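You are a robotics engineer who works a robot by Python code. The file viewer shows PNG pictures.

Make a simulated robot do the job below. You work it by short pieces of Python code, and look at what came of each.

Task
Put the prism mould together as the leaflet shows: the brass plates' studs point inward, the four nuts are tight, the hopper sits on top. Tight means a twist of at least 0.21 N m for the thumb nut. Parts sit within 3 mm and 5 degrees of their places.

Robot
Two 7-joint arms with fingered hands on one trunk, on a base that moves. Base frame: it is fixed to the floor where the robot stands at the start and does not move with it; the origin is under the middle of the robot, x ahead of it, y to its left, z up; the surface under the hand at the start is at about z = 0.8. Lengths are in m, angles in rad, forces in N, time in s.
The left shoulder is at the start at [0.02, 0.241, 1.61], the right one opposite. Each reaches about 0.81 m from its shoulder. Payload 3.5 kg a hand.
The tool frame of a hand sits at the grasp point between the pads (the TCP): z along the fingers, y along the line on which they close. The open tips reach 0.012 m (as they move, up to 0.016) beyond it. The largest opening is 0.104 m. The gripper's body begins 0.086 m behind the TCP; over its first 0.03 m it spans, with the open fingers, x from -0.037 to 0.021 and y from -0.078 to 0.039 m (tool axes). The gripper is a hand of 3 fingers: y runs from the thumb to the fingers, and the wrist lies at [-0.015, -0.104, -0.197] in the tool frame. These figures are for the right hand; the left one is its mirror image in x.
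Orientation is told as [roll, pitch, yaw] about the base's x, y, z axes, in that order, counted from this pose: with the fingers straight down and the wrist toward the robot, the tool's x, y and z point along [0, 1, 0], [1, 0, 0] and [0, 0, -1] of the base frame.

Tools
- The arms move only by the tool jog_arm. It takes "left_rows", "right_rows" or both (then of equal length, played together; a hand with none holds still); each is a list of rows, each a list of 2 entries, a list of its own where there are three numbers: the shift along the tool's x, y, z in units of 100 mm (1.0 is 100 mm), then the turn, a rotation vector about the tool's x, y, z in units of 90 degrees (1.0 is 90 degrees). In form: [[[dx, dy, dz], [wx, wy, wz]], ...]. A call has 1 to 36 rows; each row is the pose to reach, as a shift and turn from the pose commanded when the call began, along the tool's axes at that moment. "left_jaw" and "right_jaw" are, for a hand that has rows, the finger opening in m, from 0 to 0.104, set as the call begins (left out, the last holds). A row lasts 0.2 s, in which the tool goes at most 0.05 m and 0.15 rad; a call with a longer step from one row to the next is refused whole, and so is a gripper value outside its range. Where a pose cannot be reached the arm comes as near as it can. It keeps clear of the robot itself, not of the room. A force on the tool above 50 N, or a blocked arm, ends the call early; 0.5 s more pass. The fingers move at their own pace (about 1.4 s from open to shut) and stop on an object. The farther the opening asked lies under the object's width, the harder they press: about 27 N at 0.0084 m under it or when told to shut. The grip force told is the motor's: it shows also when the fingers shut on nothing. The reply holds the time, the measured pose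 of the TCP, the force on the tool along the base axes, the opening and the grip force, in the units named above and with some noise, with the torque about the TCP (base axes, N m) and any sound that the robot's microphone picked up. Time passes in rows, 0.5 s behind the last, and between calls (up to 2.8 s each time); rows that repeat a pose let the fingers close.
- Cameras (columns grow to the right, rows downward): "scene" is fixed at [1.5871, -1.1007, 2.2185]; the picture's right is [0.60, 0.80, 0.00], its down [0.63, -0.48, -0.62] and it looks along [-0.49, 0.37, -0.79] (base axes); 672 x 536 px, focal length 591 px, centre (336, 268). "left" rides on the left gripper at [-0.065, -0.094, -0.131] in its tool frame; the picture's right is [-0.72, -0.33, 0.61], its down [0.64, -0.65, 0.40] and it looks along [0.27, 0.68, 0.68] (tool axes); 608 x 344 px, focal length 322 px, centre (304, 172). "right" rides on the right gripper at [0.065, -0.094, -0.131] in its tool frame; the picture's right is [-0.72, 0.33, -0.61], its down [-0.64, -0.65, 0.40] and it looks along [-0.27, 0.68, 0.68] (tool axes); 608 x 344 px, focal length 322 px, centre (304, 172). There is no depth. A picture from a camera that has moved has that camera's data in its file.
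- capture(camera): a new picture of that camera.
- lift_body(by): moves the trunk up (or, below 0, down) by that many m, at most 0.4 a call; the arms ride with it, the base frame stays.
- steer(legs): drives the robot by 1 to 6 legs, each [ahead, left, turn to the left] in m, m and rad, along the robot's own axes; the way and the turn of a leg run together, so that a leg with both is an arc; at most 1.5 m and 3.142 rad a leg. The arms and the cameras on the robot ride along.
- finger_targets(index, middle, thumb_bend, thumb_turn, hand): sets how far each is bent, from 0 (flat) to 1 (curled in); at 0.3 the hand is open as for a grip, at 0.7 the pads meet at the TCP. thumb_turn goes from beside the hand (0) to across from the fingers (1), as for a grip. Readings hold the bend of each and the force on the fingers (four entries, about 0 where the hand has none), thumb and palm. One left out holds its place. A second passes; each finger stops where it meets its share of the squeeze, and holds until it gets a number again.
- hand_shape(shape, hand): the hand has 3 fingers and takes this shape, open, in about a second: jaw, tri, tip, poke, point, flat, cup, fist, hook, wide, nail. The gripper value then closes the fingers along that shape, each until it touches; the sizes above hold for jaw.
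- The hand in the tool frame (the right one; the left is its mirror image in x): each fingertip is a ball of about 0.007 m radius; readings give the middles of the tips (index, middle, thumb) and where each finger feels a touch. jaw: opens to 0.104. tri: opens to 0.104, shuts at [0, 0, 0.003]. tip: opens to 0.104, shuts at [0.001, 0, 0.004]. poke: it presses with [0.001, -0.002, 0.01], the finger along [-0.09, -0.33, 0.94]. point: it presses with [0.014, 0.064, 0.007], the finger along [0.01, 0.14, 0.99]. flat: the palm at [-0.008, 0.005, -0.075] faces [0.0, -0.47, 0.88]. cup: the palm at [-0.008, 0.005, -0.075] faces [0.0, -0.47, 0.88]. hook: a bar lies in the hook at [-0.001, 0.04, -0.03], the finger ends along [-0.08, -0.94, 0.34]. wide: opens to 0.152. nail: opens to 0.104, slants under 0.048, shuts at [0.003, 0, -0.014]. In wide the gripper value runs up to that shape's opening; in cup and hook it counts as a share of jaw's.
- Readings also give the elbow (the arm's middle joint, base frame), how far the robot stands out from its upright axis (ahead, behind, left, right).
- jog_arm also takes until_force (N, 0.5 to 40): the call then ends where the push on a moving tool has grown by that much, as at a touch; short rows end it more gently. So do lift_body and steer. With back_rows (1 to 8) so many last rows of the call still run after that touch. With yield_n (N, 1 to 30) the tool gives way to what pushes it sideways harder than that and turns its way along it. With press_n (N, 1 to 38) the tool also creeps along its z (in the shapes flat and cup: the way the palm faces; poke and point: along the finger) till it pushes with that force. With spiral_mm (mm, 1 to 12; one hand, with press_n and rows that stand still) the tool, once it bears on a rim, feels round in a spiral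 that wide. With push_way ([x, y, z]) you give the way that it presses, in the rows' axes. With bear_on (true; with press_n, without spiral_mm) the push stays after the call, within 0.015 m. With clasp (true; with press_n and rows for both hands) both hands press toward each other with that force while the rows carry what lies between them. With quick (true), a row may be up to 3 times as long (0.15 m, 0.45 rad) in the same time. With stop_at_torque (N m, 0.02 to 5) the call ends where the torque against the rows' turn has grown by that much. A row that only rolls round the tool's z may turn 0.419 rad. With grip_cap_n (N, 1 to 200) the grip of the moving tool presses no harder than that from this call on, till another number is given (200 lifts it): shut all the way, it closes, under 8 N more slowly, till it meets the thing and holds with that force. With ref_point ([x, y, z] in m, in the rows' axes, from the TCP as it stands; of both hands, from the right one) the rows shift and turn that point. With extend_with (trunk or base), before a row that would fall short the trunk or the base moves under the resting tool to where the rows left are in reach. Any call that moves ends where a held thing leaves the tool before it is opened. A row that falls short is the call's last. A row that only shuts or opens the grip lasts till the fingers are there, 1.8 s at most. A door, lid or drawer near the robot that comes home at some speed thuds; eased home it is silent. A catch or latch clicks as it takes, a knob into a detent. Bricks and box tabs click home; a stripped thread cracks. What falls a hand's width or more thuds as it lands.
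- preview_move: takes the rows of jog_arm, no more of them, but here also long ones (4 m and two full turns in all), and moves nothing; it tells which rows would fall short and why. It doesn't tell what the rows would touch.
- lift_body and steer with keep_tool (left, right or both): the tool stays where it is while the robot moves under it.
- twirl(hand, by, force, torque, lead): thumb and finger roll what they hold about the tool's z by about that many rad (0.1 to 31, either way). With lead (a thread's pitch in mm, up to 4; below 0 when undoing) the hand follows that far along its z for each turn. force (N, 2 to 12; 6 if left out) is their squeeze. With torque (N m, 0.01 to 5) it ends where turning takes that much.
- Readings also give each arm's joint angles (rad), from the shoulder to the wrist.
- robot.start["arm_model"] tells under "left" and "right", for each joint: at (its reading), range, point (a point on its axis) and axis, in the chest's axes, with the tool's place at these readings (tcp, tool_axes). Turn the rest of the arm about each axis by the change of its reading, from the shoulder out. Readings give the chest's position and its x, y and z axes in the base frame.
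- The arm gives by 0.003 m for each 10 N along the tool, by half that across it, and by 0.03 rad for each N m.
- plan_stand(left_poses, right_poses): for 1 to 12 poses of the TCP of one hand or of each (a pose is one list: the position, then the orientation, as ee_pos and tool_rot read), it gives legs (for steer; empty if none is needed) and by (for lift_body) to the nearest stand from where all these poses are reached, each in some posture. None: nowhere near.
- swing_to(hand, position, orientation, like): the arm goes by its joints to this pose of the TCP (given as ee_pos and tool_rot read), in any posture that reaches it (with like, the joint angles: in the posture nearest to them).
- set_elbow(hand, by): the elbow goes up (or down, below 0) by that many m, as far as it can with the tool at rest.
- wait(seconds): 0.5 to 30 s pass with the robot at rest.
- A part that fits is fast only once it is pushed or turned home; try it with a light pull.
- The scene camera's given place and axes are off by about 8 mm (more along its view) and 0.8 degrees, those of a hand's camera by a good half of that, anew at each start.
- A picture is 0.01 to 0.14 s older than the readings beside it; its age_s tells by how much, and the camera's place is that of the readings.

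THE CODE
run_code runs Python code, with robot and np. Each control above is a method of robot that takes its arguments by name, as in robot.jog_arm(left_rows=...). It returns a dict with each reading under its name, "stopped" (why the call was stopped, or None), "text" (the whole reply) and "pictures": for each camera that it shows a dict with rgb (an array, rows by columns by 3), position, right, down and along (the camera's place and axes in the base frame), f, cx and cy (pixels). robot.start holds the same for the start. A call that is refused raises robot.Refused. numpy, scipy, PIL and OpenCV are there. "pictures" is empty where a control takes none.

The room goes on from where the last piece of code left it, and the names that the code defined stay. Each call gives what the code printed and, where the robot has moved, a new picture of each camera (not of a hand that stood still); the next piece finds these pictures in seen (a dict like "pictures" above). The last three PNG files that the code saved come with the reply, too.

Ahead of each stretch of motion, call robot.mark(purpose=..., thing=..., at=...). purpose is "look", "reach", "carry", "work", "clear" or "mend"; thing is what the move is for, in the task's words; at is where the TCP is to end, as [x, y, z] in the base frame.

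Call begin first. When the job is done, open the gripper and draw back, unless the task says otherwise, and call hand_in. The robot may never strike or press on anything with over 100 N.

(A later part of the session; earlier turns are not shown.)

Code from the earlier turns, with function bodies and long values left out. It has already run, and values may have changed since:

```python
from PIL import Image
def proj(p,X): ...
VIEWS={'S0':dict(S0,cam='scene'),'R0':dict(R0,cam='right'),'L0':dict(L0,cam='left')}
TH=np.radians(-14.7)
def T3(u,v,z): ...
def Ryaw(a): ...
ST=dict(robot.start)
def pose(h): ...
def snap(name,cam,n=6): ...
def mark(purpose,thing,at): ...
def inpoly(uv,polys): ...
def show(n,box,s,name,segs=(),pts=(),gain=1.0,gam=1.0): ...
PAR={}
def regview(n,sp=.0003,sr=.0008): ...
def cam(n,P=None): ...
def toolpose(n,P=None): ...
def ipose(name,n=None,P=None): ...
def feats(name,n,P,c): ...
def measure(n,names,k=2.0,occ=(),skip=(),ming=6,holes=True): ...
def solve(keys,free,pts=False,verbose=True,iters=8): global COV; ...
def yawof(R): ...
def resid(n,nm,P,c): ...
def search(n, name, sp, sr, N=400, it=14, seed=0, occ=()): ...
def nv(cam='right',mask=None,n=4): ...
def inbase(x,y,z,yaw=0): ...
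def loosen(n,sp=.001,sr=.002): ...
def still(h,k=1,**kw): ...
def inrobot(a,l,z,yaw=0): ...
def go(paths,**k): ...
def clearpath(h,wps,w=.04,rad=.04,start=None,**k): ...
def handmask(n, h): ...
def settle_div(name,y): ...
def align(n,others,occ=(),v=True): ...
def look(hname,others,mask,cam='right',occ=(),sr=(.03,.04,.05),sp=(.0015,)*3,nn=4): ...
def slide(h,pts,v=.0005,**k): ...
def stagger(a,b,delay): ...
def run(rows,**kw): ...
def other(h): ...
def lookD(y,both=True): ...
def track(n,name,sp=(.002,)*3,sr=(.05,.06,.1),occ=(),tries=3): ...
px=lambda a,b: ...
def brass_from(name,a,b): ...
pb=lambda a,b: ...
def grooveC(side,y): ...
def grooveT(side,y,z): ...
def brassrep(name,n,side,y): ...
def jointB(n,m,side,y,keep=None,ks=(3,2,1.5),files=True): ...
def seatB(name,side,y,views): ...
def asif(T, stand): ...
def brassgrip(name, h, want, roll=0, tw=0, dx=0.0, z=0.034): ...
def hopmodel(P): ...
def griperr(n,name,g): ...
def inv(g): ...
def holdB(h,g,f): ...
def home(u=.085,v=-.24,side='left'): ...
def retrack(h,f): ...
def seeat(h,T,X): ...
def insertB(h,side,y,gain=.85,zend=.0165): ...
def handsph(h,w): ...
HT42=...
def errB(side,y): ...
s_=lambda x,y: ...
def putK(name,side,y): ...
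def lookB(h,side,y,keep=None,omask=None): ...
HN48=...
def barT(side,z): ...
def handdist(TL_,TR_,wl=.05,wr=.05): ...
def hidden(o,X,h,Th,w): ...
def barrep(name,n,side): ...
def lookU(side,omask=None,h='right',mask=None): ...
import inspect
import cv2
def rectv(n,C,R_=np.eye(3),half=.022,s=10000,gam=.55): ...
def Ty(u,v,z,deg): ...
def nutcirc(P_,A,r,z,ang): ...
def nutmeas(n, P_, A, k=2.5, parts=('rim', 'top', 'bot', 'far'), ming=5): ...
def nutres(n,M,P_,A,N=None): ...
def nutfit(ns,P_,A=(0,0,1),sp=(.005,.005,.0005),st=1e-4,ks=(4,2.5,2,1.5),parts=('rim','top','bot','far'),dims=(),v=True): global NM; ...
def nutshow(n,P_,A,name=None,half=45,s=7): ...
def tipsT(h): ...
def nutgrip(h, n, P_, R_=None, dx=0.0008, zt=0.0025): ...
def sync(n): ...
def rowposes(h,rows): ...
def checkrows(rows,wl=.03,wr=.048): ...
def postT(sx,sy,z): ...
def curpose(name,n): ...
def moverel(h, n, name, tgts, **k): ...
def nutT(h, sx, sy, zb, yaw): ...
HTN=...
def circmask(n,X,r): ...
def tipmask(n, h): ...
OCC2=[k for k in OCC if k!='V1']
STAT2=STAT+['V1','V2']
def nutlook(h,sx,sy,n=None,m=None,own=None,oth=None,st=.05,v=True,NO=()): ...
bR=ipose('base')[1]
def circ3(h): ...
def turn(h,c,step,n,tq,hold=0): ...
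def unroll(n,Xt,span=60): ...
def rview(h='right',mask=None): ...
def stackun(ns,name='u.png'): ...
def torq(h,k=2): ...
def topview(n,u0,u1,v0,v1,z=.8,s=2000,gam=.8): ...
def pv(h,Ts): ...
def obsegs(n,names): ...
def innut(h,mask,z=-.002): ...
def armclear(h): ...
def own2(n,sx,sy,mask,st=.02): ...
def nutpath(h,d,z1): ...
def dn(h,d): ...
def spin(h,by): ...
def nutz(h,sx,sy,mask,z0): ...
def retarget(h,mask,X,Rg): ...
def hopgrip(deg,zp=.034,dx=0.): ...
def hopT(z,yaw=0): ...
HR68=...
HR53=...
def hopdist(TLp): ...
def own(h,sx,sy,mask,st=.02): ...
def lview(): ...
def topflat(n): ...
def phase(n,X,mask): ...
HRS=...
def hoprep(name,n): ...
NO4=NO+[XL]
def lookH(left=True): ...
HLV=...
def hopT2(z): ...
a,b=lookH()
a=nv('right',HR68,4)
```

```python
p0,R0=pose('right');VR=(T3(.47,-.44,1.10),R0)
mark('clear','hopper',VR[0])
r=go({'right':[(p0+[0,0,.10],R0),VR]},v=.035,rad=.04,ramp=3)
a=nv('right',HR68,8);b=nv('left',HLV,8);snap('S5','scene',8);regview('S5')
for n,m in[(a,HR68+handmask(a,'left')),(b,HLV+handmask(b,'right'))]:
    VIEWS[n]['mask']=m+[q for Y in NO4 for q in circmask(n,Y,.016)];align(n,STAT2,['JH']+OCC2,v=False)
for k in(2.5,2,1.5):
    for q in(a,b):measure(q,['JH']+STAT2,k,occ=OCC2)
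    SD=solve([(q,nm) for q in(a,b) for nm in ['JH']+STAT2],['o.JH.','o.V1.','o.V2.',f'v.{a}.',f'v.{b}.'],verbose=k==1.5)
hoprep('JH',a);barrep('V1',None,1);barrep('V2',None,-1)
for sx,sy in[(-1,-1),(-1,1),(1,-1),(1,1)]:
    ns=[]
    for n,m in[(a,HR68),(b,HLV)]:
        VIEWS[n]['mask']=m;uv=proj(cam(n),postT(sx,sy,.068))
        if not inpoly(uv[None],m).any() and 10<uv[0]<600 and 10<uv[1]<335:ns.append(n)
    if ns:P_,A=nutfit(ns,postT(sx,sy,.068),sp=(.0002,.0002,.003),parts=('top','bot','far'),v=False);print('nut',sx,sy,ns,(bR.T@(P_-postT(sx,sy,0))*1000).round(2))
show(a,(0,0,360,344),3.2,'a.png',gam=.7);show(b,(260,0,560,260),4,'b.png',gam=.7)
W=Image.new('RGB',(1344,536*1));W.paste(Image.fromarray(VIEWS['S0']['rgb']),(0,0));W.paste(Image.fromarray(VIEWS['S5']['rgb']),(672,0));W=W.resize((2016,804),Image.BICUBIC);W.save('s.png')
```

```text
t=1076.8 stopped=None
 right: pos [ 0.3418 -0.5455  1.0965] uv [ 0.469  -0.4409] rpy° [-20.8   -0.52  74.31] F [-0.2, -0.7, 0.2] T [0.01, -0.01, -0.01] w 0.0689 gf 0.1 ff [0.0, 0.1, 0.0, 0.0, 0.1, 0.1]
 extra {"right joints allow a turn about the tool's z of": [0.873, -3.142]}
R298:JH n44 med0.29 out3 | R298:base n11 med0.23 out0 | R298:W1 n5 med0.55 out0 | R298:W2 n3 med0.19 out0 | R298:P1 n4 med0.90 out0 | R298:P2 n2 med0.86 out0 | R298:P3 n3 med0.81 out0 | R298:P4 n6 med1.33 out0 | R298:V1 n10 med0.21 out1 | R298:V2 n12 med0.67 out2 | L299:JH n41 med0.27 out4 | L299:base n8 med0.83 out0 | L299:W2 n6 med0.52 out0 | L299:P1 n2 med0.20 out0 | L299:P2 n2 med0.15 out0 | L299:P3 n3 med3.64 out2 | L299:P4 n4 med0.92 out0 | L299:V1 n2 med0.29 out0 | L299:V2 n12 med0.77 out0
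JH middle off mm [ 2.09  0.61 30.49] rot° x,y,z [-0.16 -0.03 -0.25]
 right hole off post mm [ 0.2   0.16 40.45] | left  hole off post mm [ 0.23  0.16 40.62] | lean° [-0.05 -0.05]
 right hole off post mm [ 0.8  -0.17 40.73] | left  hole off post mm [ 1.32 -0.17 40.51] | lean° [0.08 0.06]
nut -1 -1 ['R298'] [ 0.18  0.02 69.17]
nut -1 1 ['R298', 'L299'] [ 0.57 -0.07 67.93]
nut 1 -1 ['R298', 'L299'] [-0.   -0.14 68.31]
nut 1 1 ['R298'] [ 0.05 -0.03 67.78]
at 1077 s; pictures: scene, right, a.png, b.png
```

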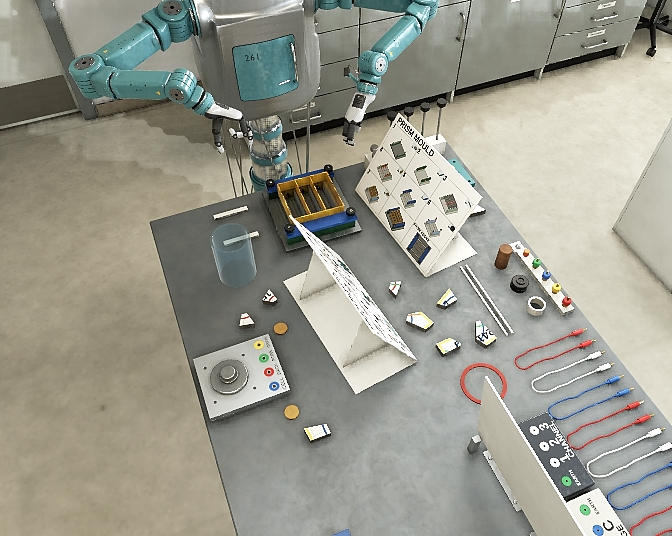

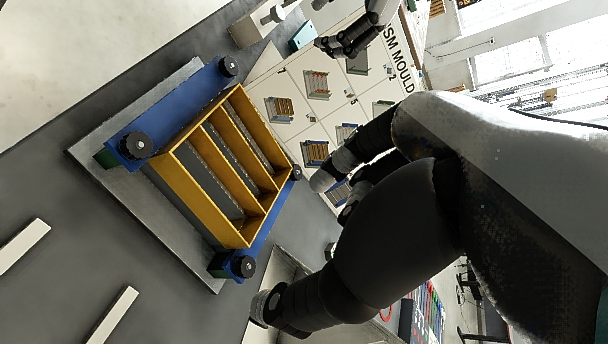

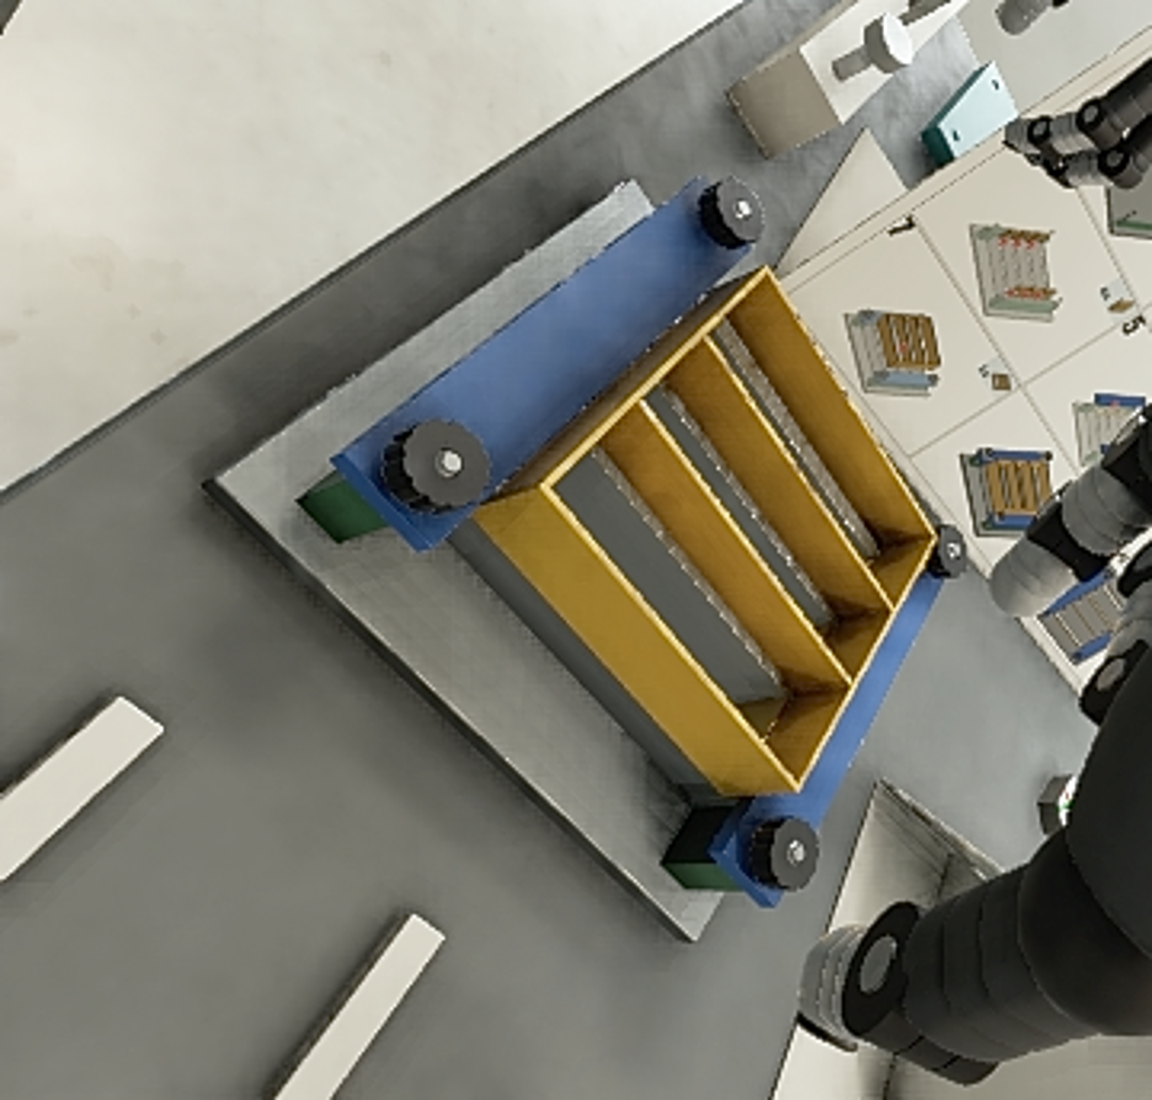

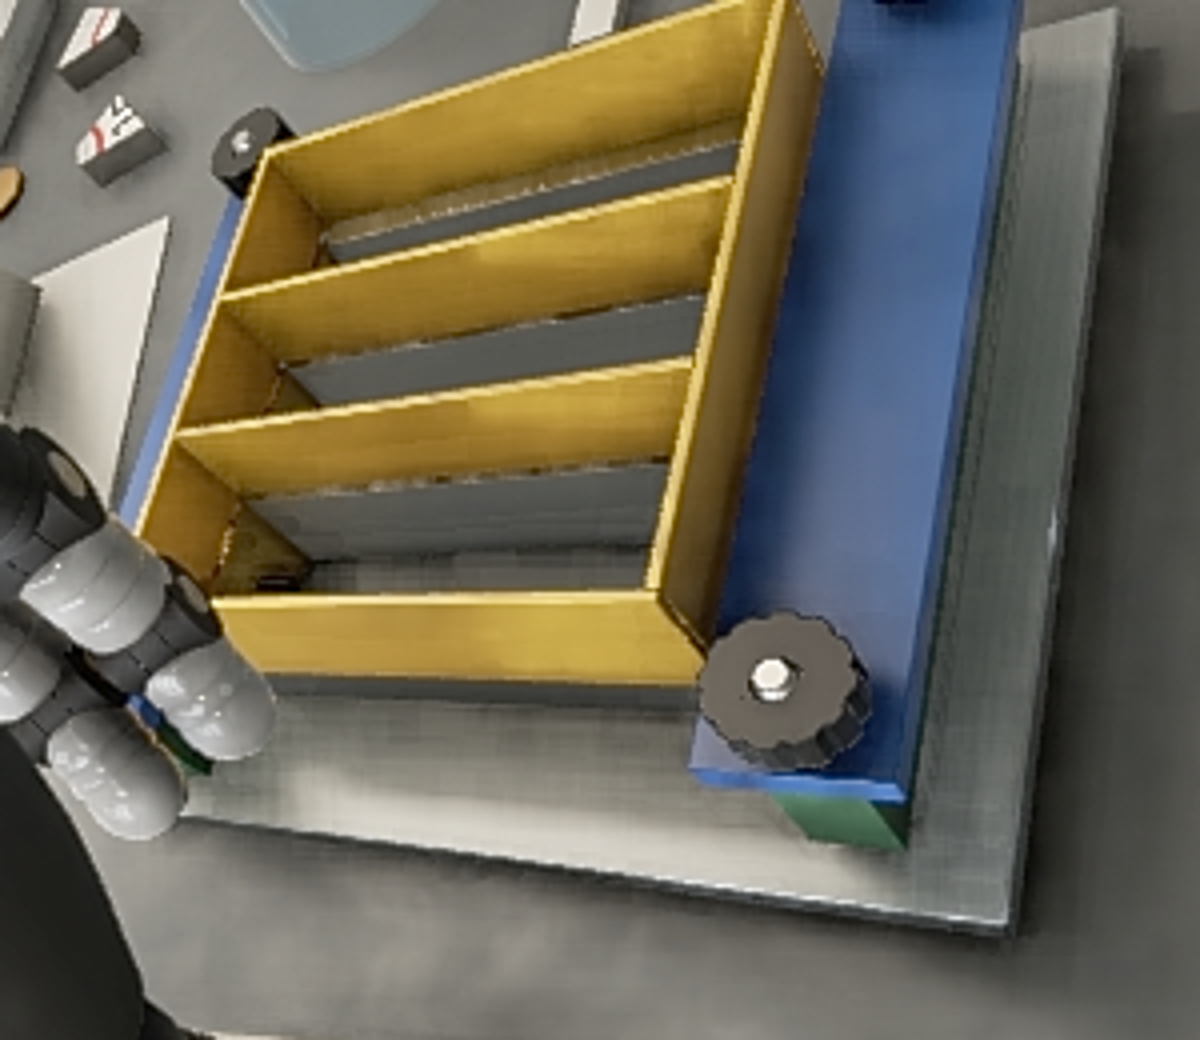

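```python
print(ST['left_fingertips'])
yawB=np.degrees(yawof(bR)-TH);RgL=Ryaw(TH+np.radians(yawB))
Ts=(inbase(.0685,0,.0745-.008+.0037)[0],RgL);pL,RL=pose('left')
w=[(Ts[0]+[0,0,.075],RgL),Ts];print(clearpath('left',w,.046,rad=.04,skip=()),min(handdist(T,pose('right'),.046,.07) for T in w),pv('left',w))
mark('mend','hopper',Ts[0])
r=go({'left':w},v=.03,rad=.04,ramp=3);print(armclear('left'))
n=nv('left',HLV,4);VIEWS[n]['mask']=HLV+handmask(n,'right')+[q for Y in NO4 for q in circmask(n,Y,.016)];align(n,STAT2+['JH'],OCC2,v=True);tp,tR=toolpose(n)
bp,bR=ipose('base');tips=[bR.T@(tp+tR@np.array(t)-bp)-[0,0,PAR['d.Hb']] for t in ST['left_fingertips']];print([(t*1000).round(1) for t in tips])
```

```text
[[-0.009, 0.0299, 0.0042], [0.0091, 0.0293, 0.0031], [-0.0001, -0.031, 0.0022]]
[(0.0089, 'bar1', 0), (0.019, 'wall1', 0), (0.066, 'nut11', 3), (0.0752, 'leaf1', 10)] 0.058057047140277075 every row is in reach
t=1079.8 stopped=None
 left: pos [ 0.5186 -0.394   0.8828] uv [ 0.6016 -0.2495] rpy° [  0.06  -0.17 -16.62] F [-0.2, -0.4, 0.2] T [0.03, 0.0, 0.02] w 0.0469 gf 0.0 ff [0.1, 0.0, 0.0, 0.1, 0.0, 0.1]
 extra {"left joints allow a turn about the tool's z of": [0.698, -1.047]}
[(0.0934, 'leaf2', 3), (0.1125, 'leaf1', 26), (0.1262, 'knob0', 26)]
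L300:base n3 med0.84 out0 | L300:W1 n2 med2.18 out0 | L300:P1 n2 med0.79 out0 | L300:P2 n6 med1.74 out1 | L300:P3 n7 med0.86 out1 | L300:P4 n11 med0.64 out0 | L300:V1 n8 med0.81 out0 | L300:JH n30 med0.79 out1
[array([96.6, -8.1, 66.4]), array([96.1, 10. , 67.5]), array([35.8,  1.1, 68.2])]
at 1080 s; pictures: scene, left
```

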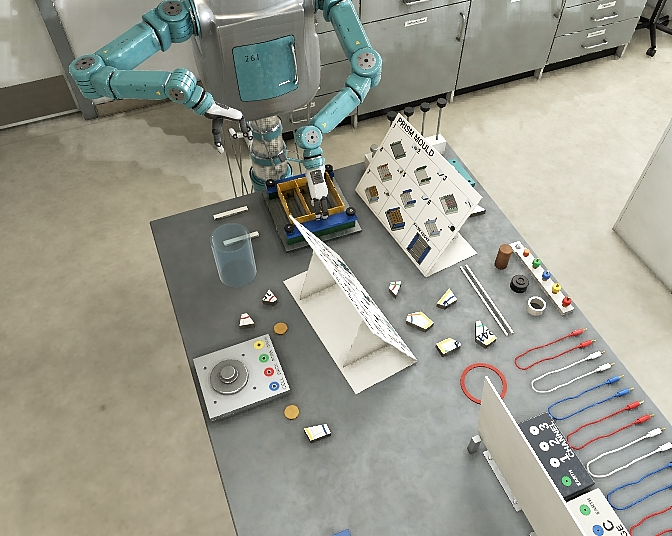

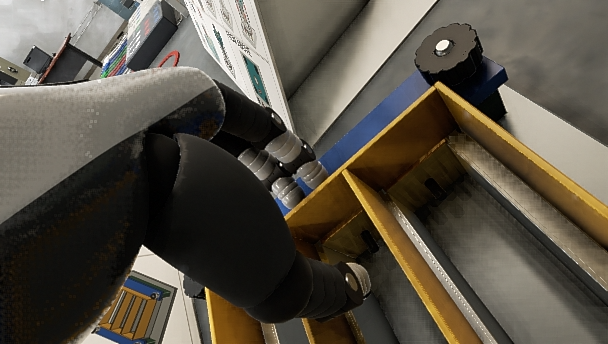

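```python
r=slide('left',[(-7.6,0,0)],v=.001,until_force=4)
def hopnow(ns):
    for n,m in ns:
        VIEWS[n]['mask']=m+handmask(n,other(VIEWS[n]['cam']))+[q for Y in NO4 for q in circmask(n,Y,.016)];align(n,STAT2,['JH']+OCC2,v=False)
    search(ns[0][0],'JH',(.0015,.0007,.0002),(.001,.001,.005),N=600)
    for k in(2.5,2,1.5):
        for q,_ in ns:measure(q,['JH']+STAT2,k,occ=OCC2)
        solve([(q,nm) for q,_ in ns for nm in ['JH']+STAT2],['o.JH.']+[f'v.{q}.' for q,_ in ns],verbose=False)
    print([(q,len(resid(q,'JH',PAR,cam(q))),float(np.median(np.abs(resid(q,'JH',PAR,cam(q)))).round(2))) for q,_ in ns]);return hoprep('JH',ns[0][0])
a=nv('right',HR68,6);b=nv('left',HLV,6);hopnow([(a,HR68),(b,HLV)])
```

```text
t=1082.1 stopped=None
 left: pos [ 0.5123 -0.3936  0.8838] uv [ 0.5954 -0.2507] rpy° [  0.06  -0.17 -16.62] F [0.7, -0.2, 0.5] T [0.0, 0.03, 0.0] w 0.0475 gf 0.0 ff [0.0, 0.0, 0.1, 0.0, 0.0, 0.0]
 extra {"left joints allow a turn about the tool's z of": [0.698, -1.047]}
[('R301', 44, 0.96), ('L302', 25, 1.39)]
JH middle off mm [ 1.27 -0.22 30.09] rot° x,y,z [-1.04  0.32 -0.36]
at 1082 s; pictures: scene, left
```

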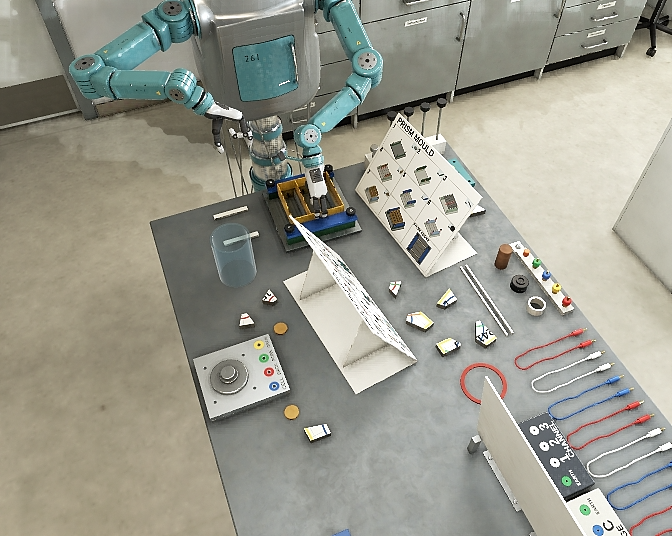

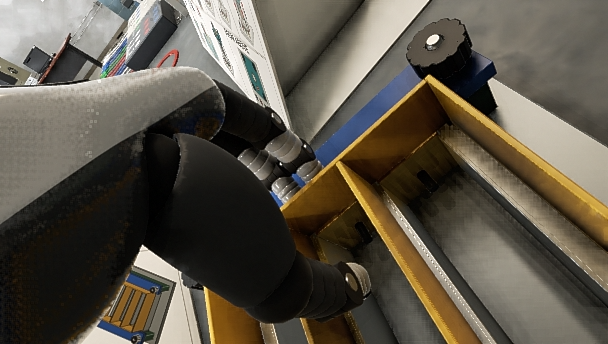

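```python
def shift(n0,n1,box):
    x0,y0,x1,y1=box;g=lambda n:cv2.GaussianBlur(VIEWS[n]['rgb'].astype(np.float32).mean(2),(0,0),.8)
    A,B=g(n0),g(n1);M=np.eye(2,3,dtype=np.float32);M[:,2]=[x0,y0]
    _,M=cv2.findTransformECC(A[y0:y1,x0:x1].copy(),B,M,cv2.MOTION_TRANSLATION,(3,100,1e-5));return M[:,2]-[x0,y0]
c=cam('R298');X=inbase(-.082,-.084,.0745)[0];u=proj(c,X);print('px per mm in x',(proj(c,X+bR[:,0]*.001)-u).round(2))
def hopshift(n):print('hopper corner',shift('R298',n,(160,140,185,170)).round(2),'far corner',shift('R298',n,(238,232,256,250)).round(2),'| plate corner',shift('R298',n,(58,140,82,162)).round(2),'nut',shift('R298',n,(118,128,155,160)).round(2),'stick',shift('R298',n,(115,280,145,305)).round(2))
hopshift(a)
tp,tR=toolpose(b);bp,bR=ipose('base');print([((bR.T@(tp+tR@np.array(t)-bp)-[0,0,PAR['d.Hb']])*1000).round(1) for t in ST['left_fingertips']])
W=Image.new('RGB',(1600,800));W.paste(show('R298',(110,70,310,270),4,None,gam=.7),(0,0));W.paste(show(a,(110,70,310,270),4,None,gam=.7),(800,0));W.save('a.png')
```

```text
px per mm in x [0.61 0.71]
hopper corner [-0.09 -0.69] far corner [ 0.11 -0.36] | plate corner [-0.02  0.09] nut [-0.12 -0.54] stick [ 0.26 -0.49]
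[array([89.5, -8.5, 66. ]), array([89. ,  9.6, 67.1]), array([28.7,  0.8, 67.8])]
at 1082 s; pictures: a.png
```

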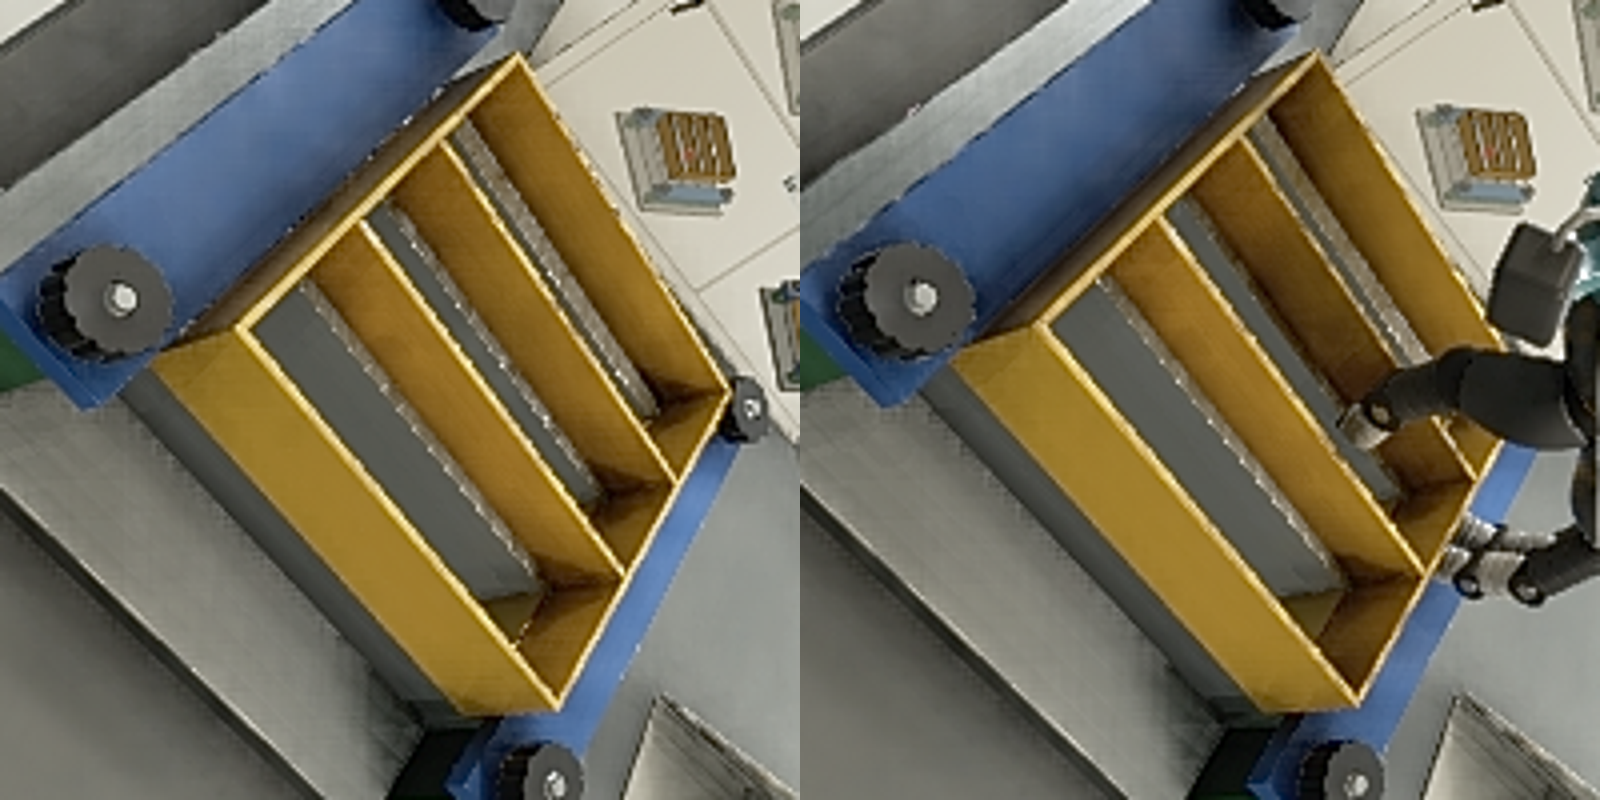

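```python
r=slide('left',[(-2.6,0,0)],v=.0007,until_force=4)
a=nv('right',HR68,6);b=nv('left',HLV,6);hopshift(a)
loosen(a,.0008,.0015);q,Q=hopnow([(a,HR68),(b,HLV)])
```

```text
t=1083.8 stopped=None
 left: pos [ 0.5079 -0.3922  0.8837] uv [ 0.5908 -0.2505] rpy° [  0.06  -0.17 -16.62] F [0.3, -0.7, -0.2] T [0.04, -0.01, -0.02] w 0.0476 gf 0.1 ff [0.0, 0.0, 0.1, 0.1, 0.0, 0.0]
 extra {"left joints allow a turn about the tool's z of": [0.698, -1.047]}
hopper corner [-1.27 -2.07] far corner [-0.63 -1.28] | plate corner [-0.02  0.12] nut [-0.16 -0.58] stick [ 0.27 -0.48]
[('R303', 42, 0.69), ('L304', 24, 1.31)]
JH middle off mm [-0.17 -0.11 29.74] rot° x,y,z [-1.14  0.05 -0.5 ]
at 1084 s; pictures: scene
```

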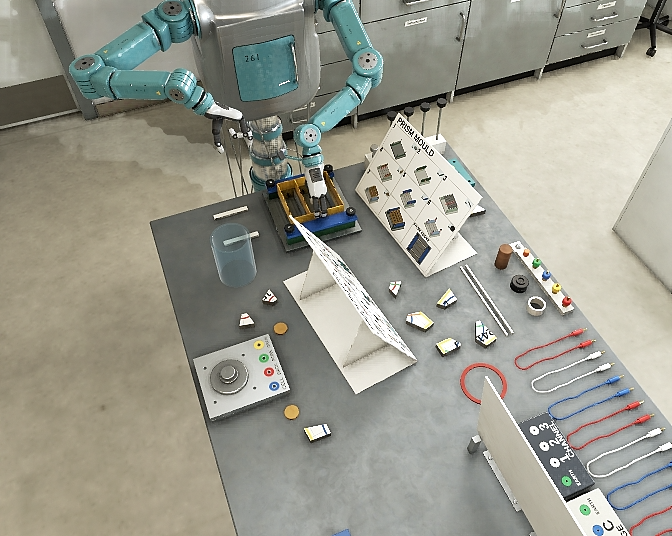

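```python
pL,RL=pose('left');VL=Ty(.43,-.075,1.06,-40)
mark('clear','hopper',VL[0])
w=[(pL+bR@np.array([.006,0,.002]),RL),(pL+bR@np.array([.006,0,.08]),RL),VL];print(clearpath('left',w,.047,rad=.02))
r=go({'left':w},v=.03,rad=.02,ramp=4)
a=nv('right',HR68,8);b=nv('left',HLV,8);hopshift(a);q,Q=hopnow([(a,HR68),(b,HLV)])
snap('S6','scene',8);regview('S6')
W=Image.new('RGB',(1344,536));W.paste(Image.fromarray(VIEWS['S0']['rgb']),(0,0));W.paste(Image.fromarray(VIEWS['S6']['rgb']),(672,0));W.resize((2016,804),Image.BICUBIC).save('s.png')
d=np.abs(VIEWS['S6']['rgb'].astype(int)-VIEWS['S0']['rgb'].astype(int)).clip(0,80)*3;Image.fromarray(d.astype(np.uint8)).resize((1344,1072)).save('d.png')
show(b,(260,0,560,260),4,'b.png',gam=.7)
```

```text
[(0.009, 'bar1', 0), (0.02, 'wall1', 1), (0.065, 'nut11', 3), (0.1051, 'post11', 1)]
t=1087.5 stopped=None
 left: pos [ 0.3971 -0.1824  1.0607] uv [ 0.4304 -0.0757] rpy° [  0.06   0.23 -54.6 ] F [-0.4, -0.2, 0.0] T [-0.01, 0.0, 0.01] w 0.0472 gf 0.0 ff [0.0, 0.0, 0.1, 0.1, 0.1, 0.0]
 extra {"left joints allow a turn about the tool's z of": [3.665, -2.094]}
hopper corner [-1.42 -1.68] far corner [-0.66 -1.47] | plate corner [ 0.22 -0.14] nut [ 0.01 -0.26] stick [ 0.26 -0.27]
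[('R305', 44, 0.33), ('L306', 42, 0.23)]
JH middle off mm [-0.53  0.58 30.55] rot° x,y,z [-0.12  0.02 -0.1 ]
at 1088 s; pictures: scene, left, d.png, b.png
```

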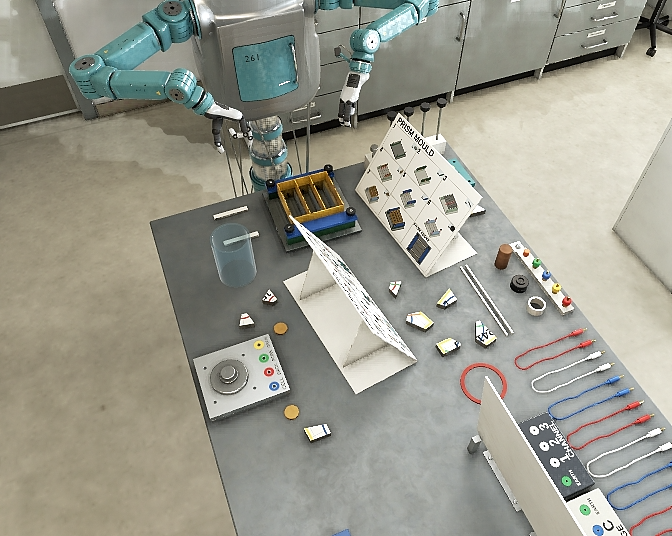

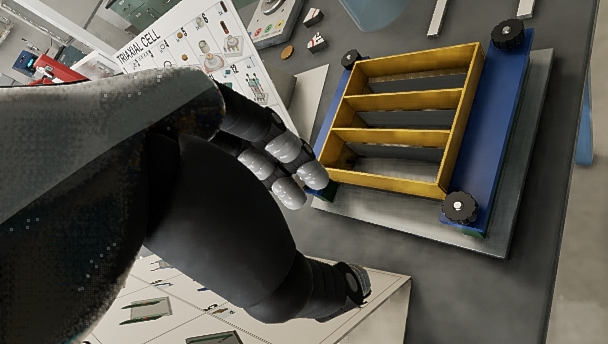

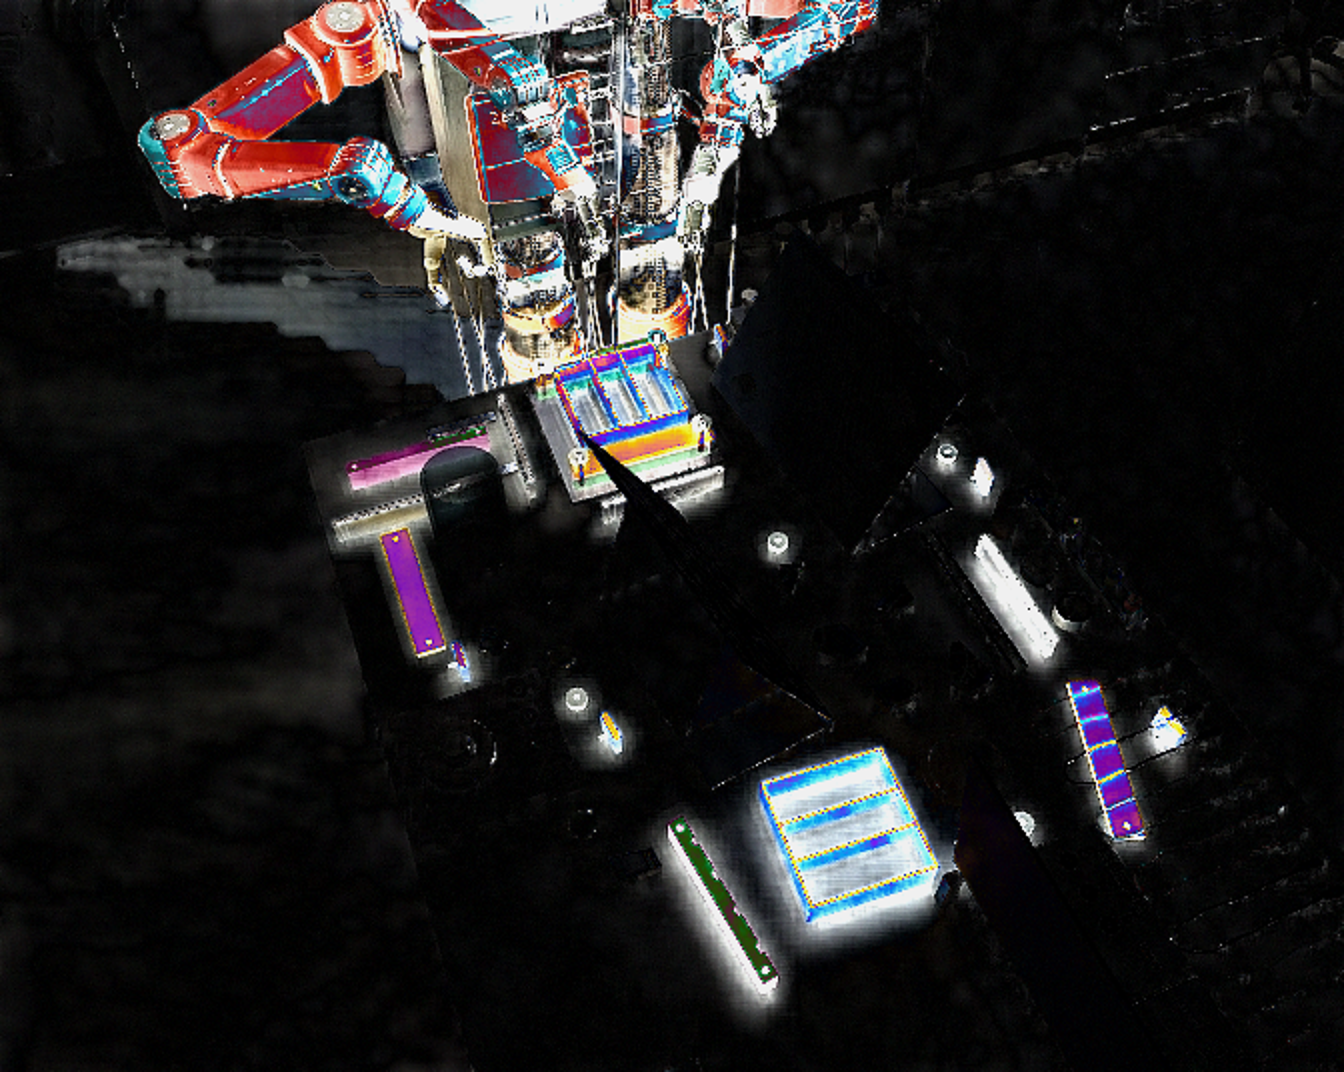

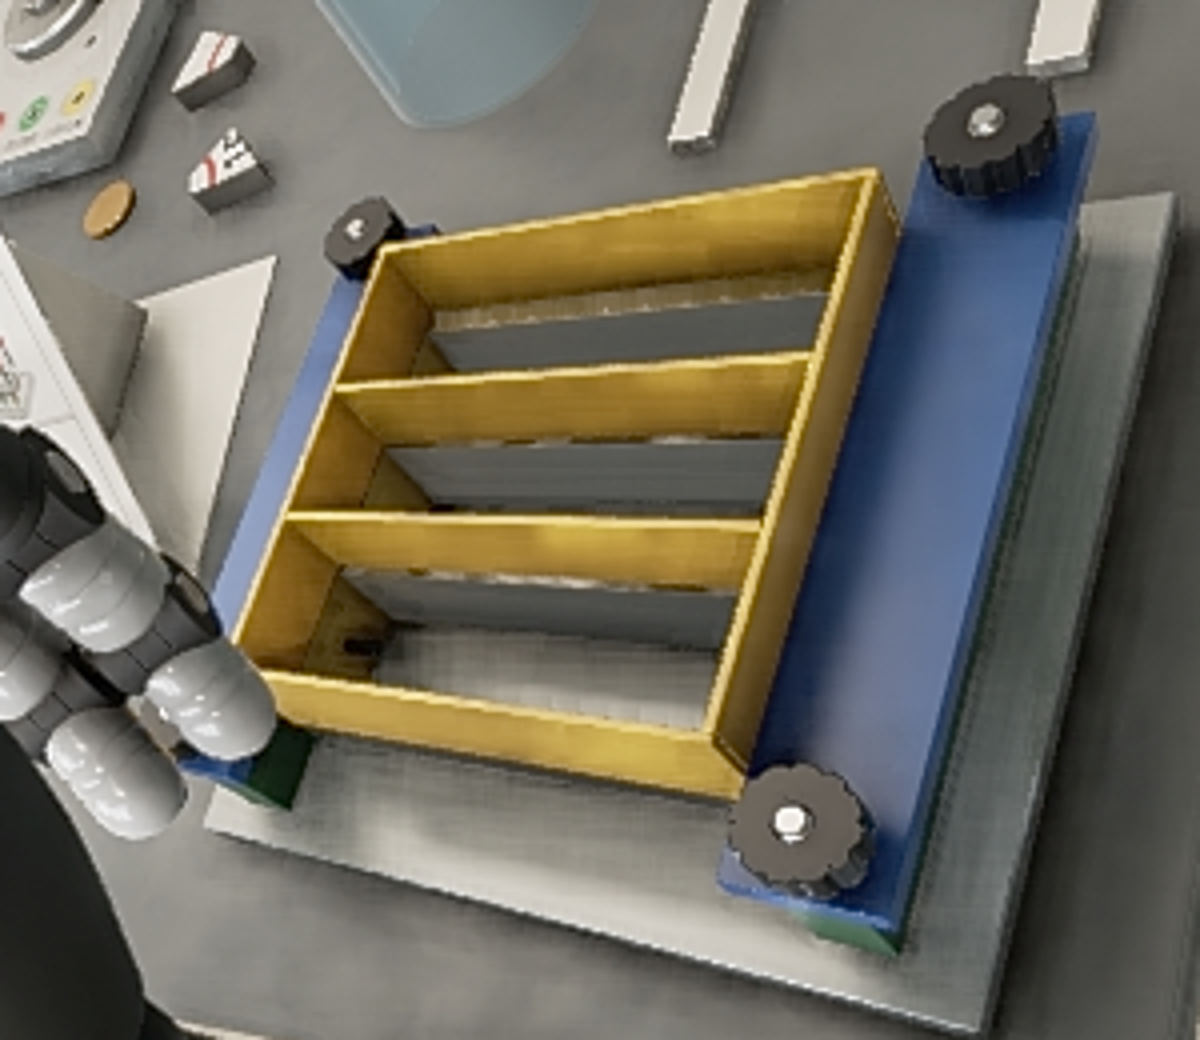

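```python
def ph(n,sx,sy,mask):
    try:
        print((sx,sy),end=' ');phase(n,postT(sx,sy,.0683),mask)
    except Exception as e:print(n,'not measurable',type(e).__name__)
for n,m in[('R232',HN48+[[(205,0),(265,0),(262,22),(246,44),(235,42),(228,48),(214,46),(200,60),(183,50),(180,20)]]),('R271',HR53),('R305',HR68),('L306',HLV)]:ph(n,-1,-1,m)
for n,m in[('L272',HTN),('L285',HT42),('R305',HR68)]:ph(n,1,1,m)
for n,m in[('L272',HTN),('R286',HRS),('L300',HLV),('L304',HLV)]:ph(n,1,-1,m)
for n,m in[('L285',HT42),('L291',HLV),('L306',HLV)]:ph(n,-1,1,m)
```

```text
(-1, -1) R232 151 lobe at 8.3 amp mm 0.11
(-1, -1) R271 240 lobe at 12.0 amp mm 0.34
(-1, -1) R305 240 lobe at 13.7 amp mm 0.48
(-1, -1) L306 240 lobe at 12.3 amp mm 0.3
(1, 1) L272 240 lobe at 9.5 amp mm 0.38
(1, 1) L285 90 lobe at 9.9 amp mm 0.31
(1, 1) R305 240 lobe at 13.2 amp mm 0.27
(1, -1) L272 222 lobe at 19.4 amp mm 0.26
(1, -1) R286 240 lobe at 16.5 amp mm 0.35
(1, -1) L300 240 lobe at 18.2 amp mm 0.47
(1, -1) L304 240 lobe at 18.0 amp mm 0.42
(-1, 1) L285 144 lobe at 13.7 amp mm 0.49
(-1, 1) L291 240 lobe at 13.8 amp mm 0.42
(-1, 1) L306 240 lobe at 13.8 amp mm 0.48
at 1088 s; pictures: none, as the robot has not moved
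```

Request:
hand_in()

```text
Handed in.
```

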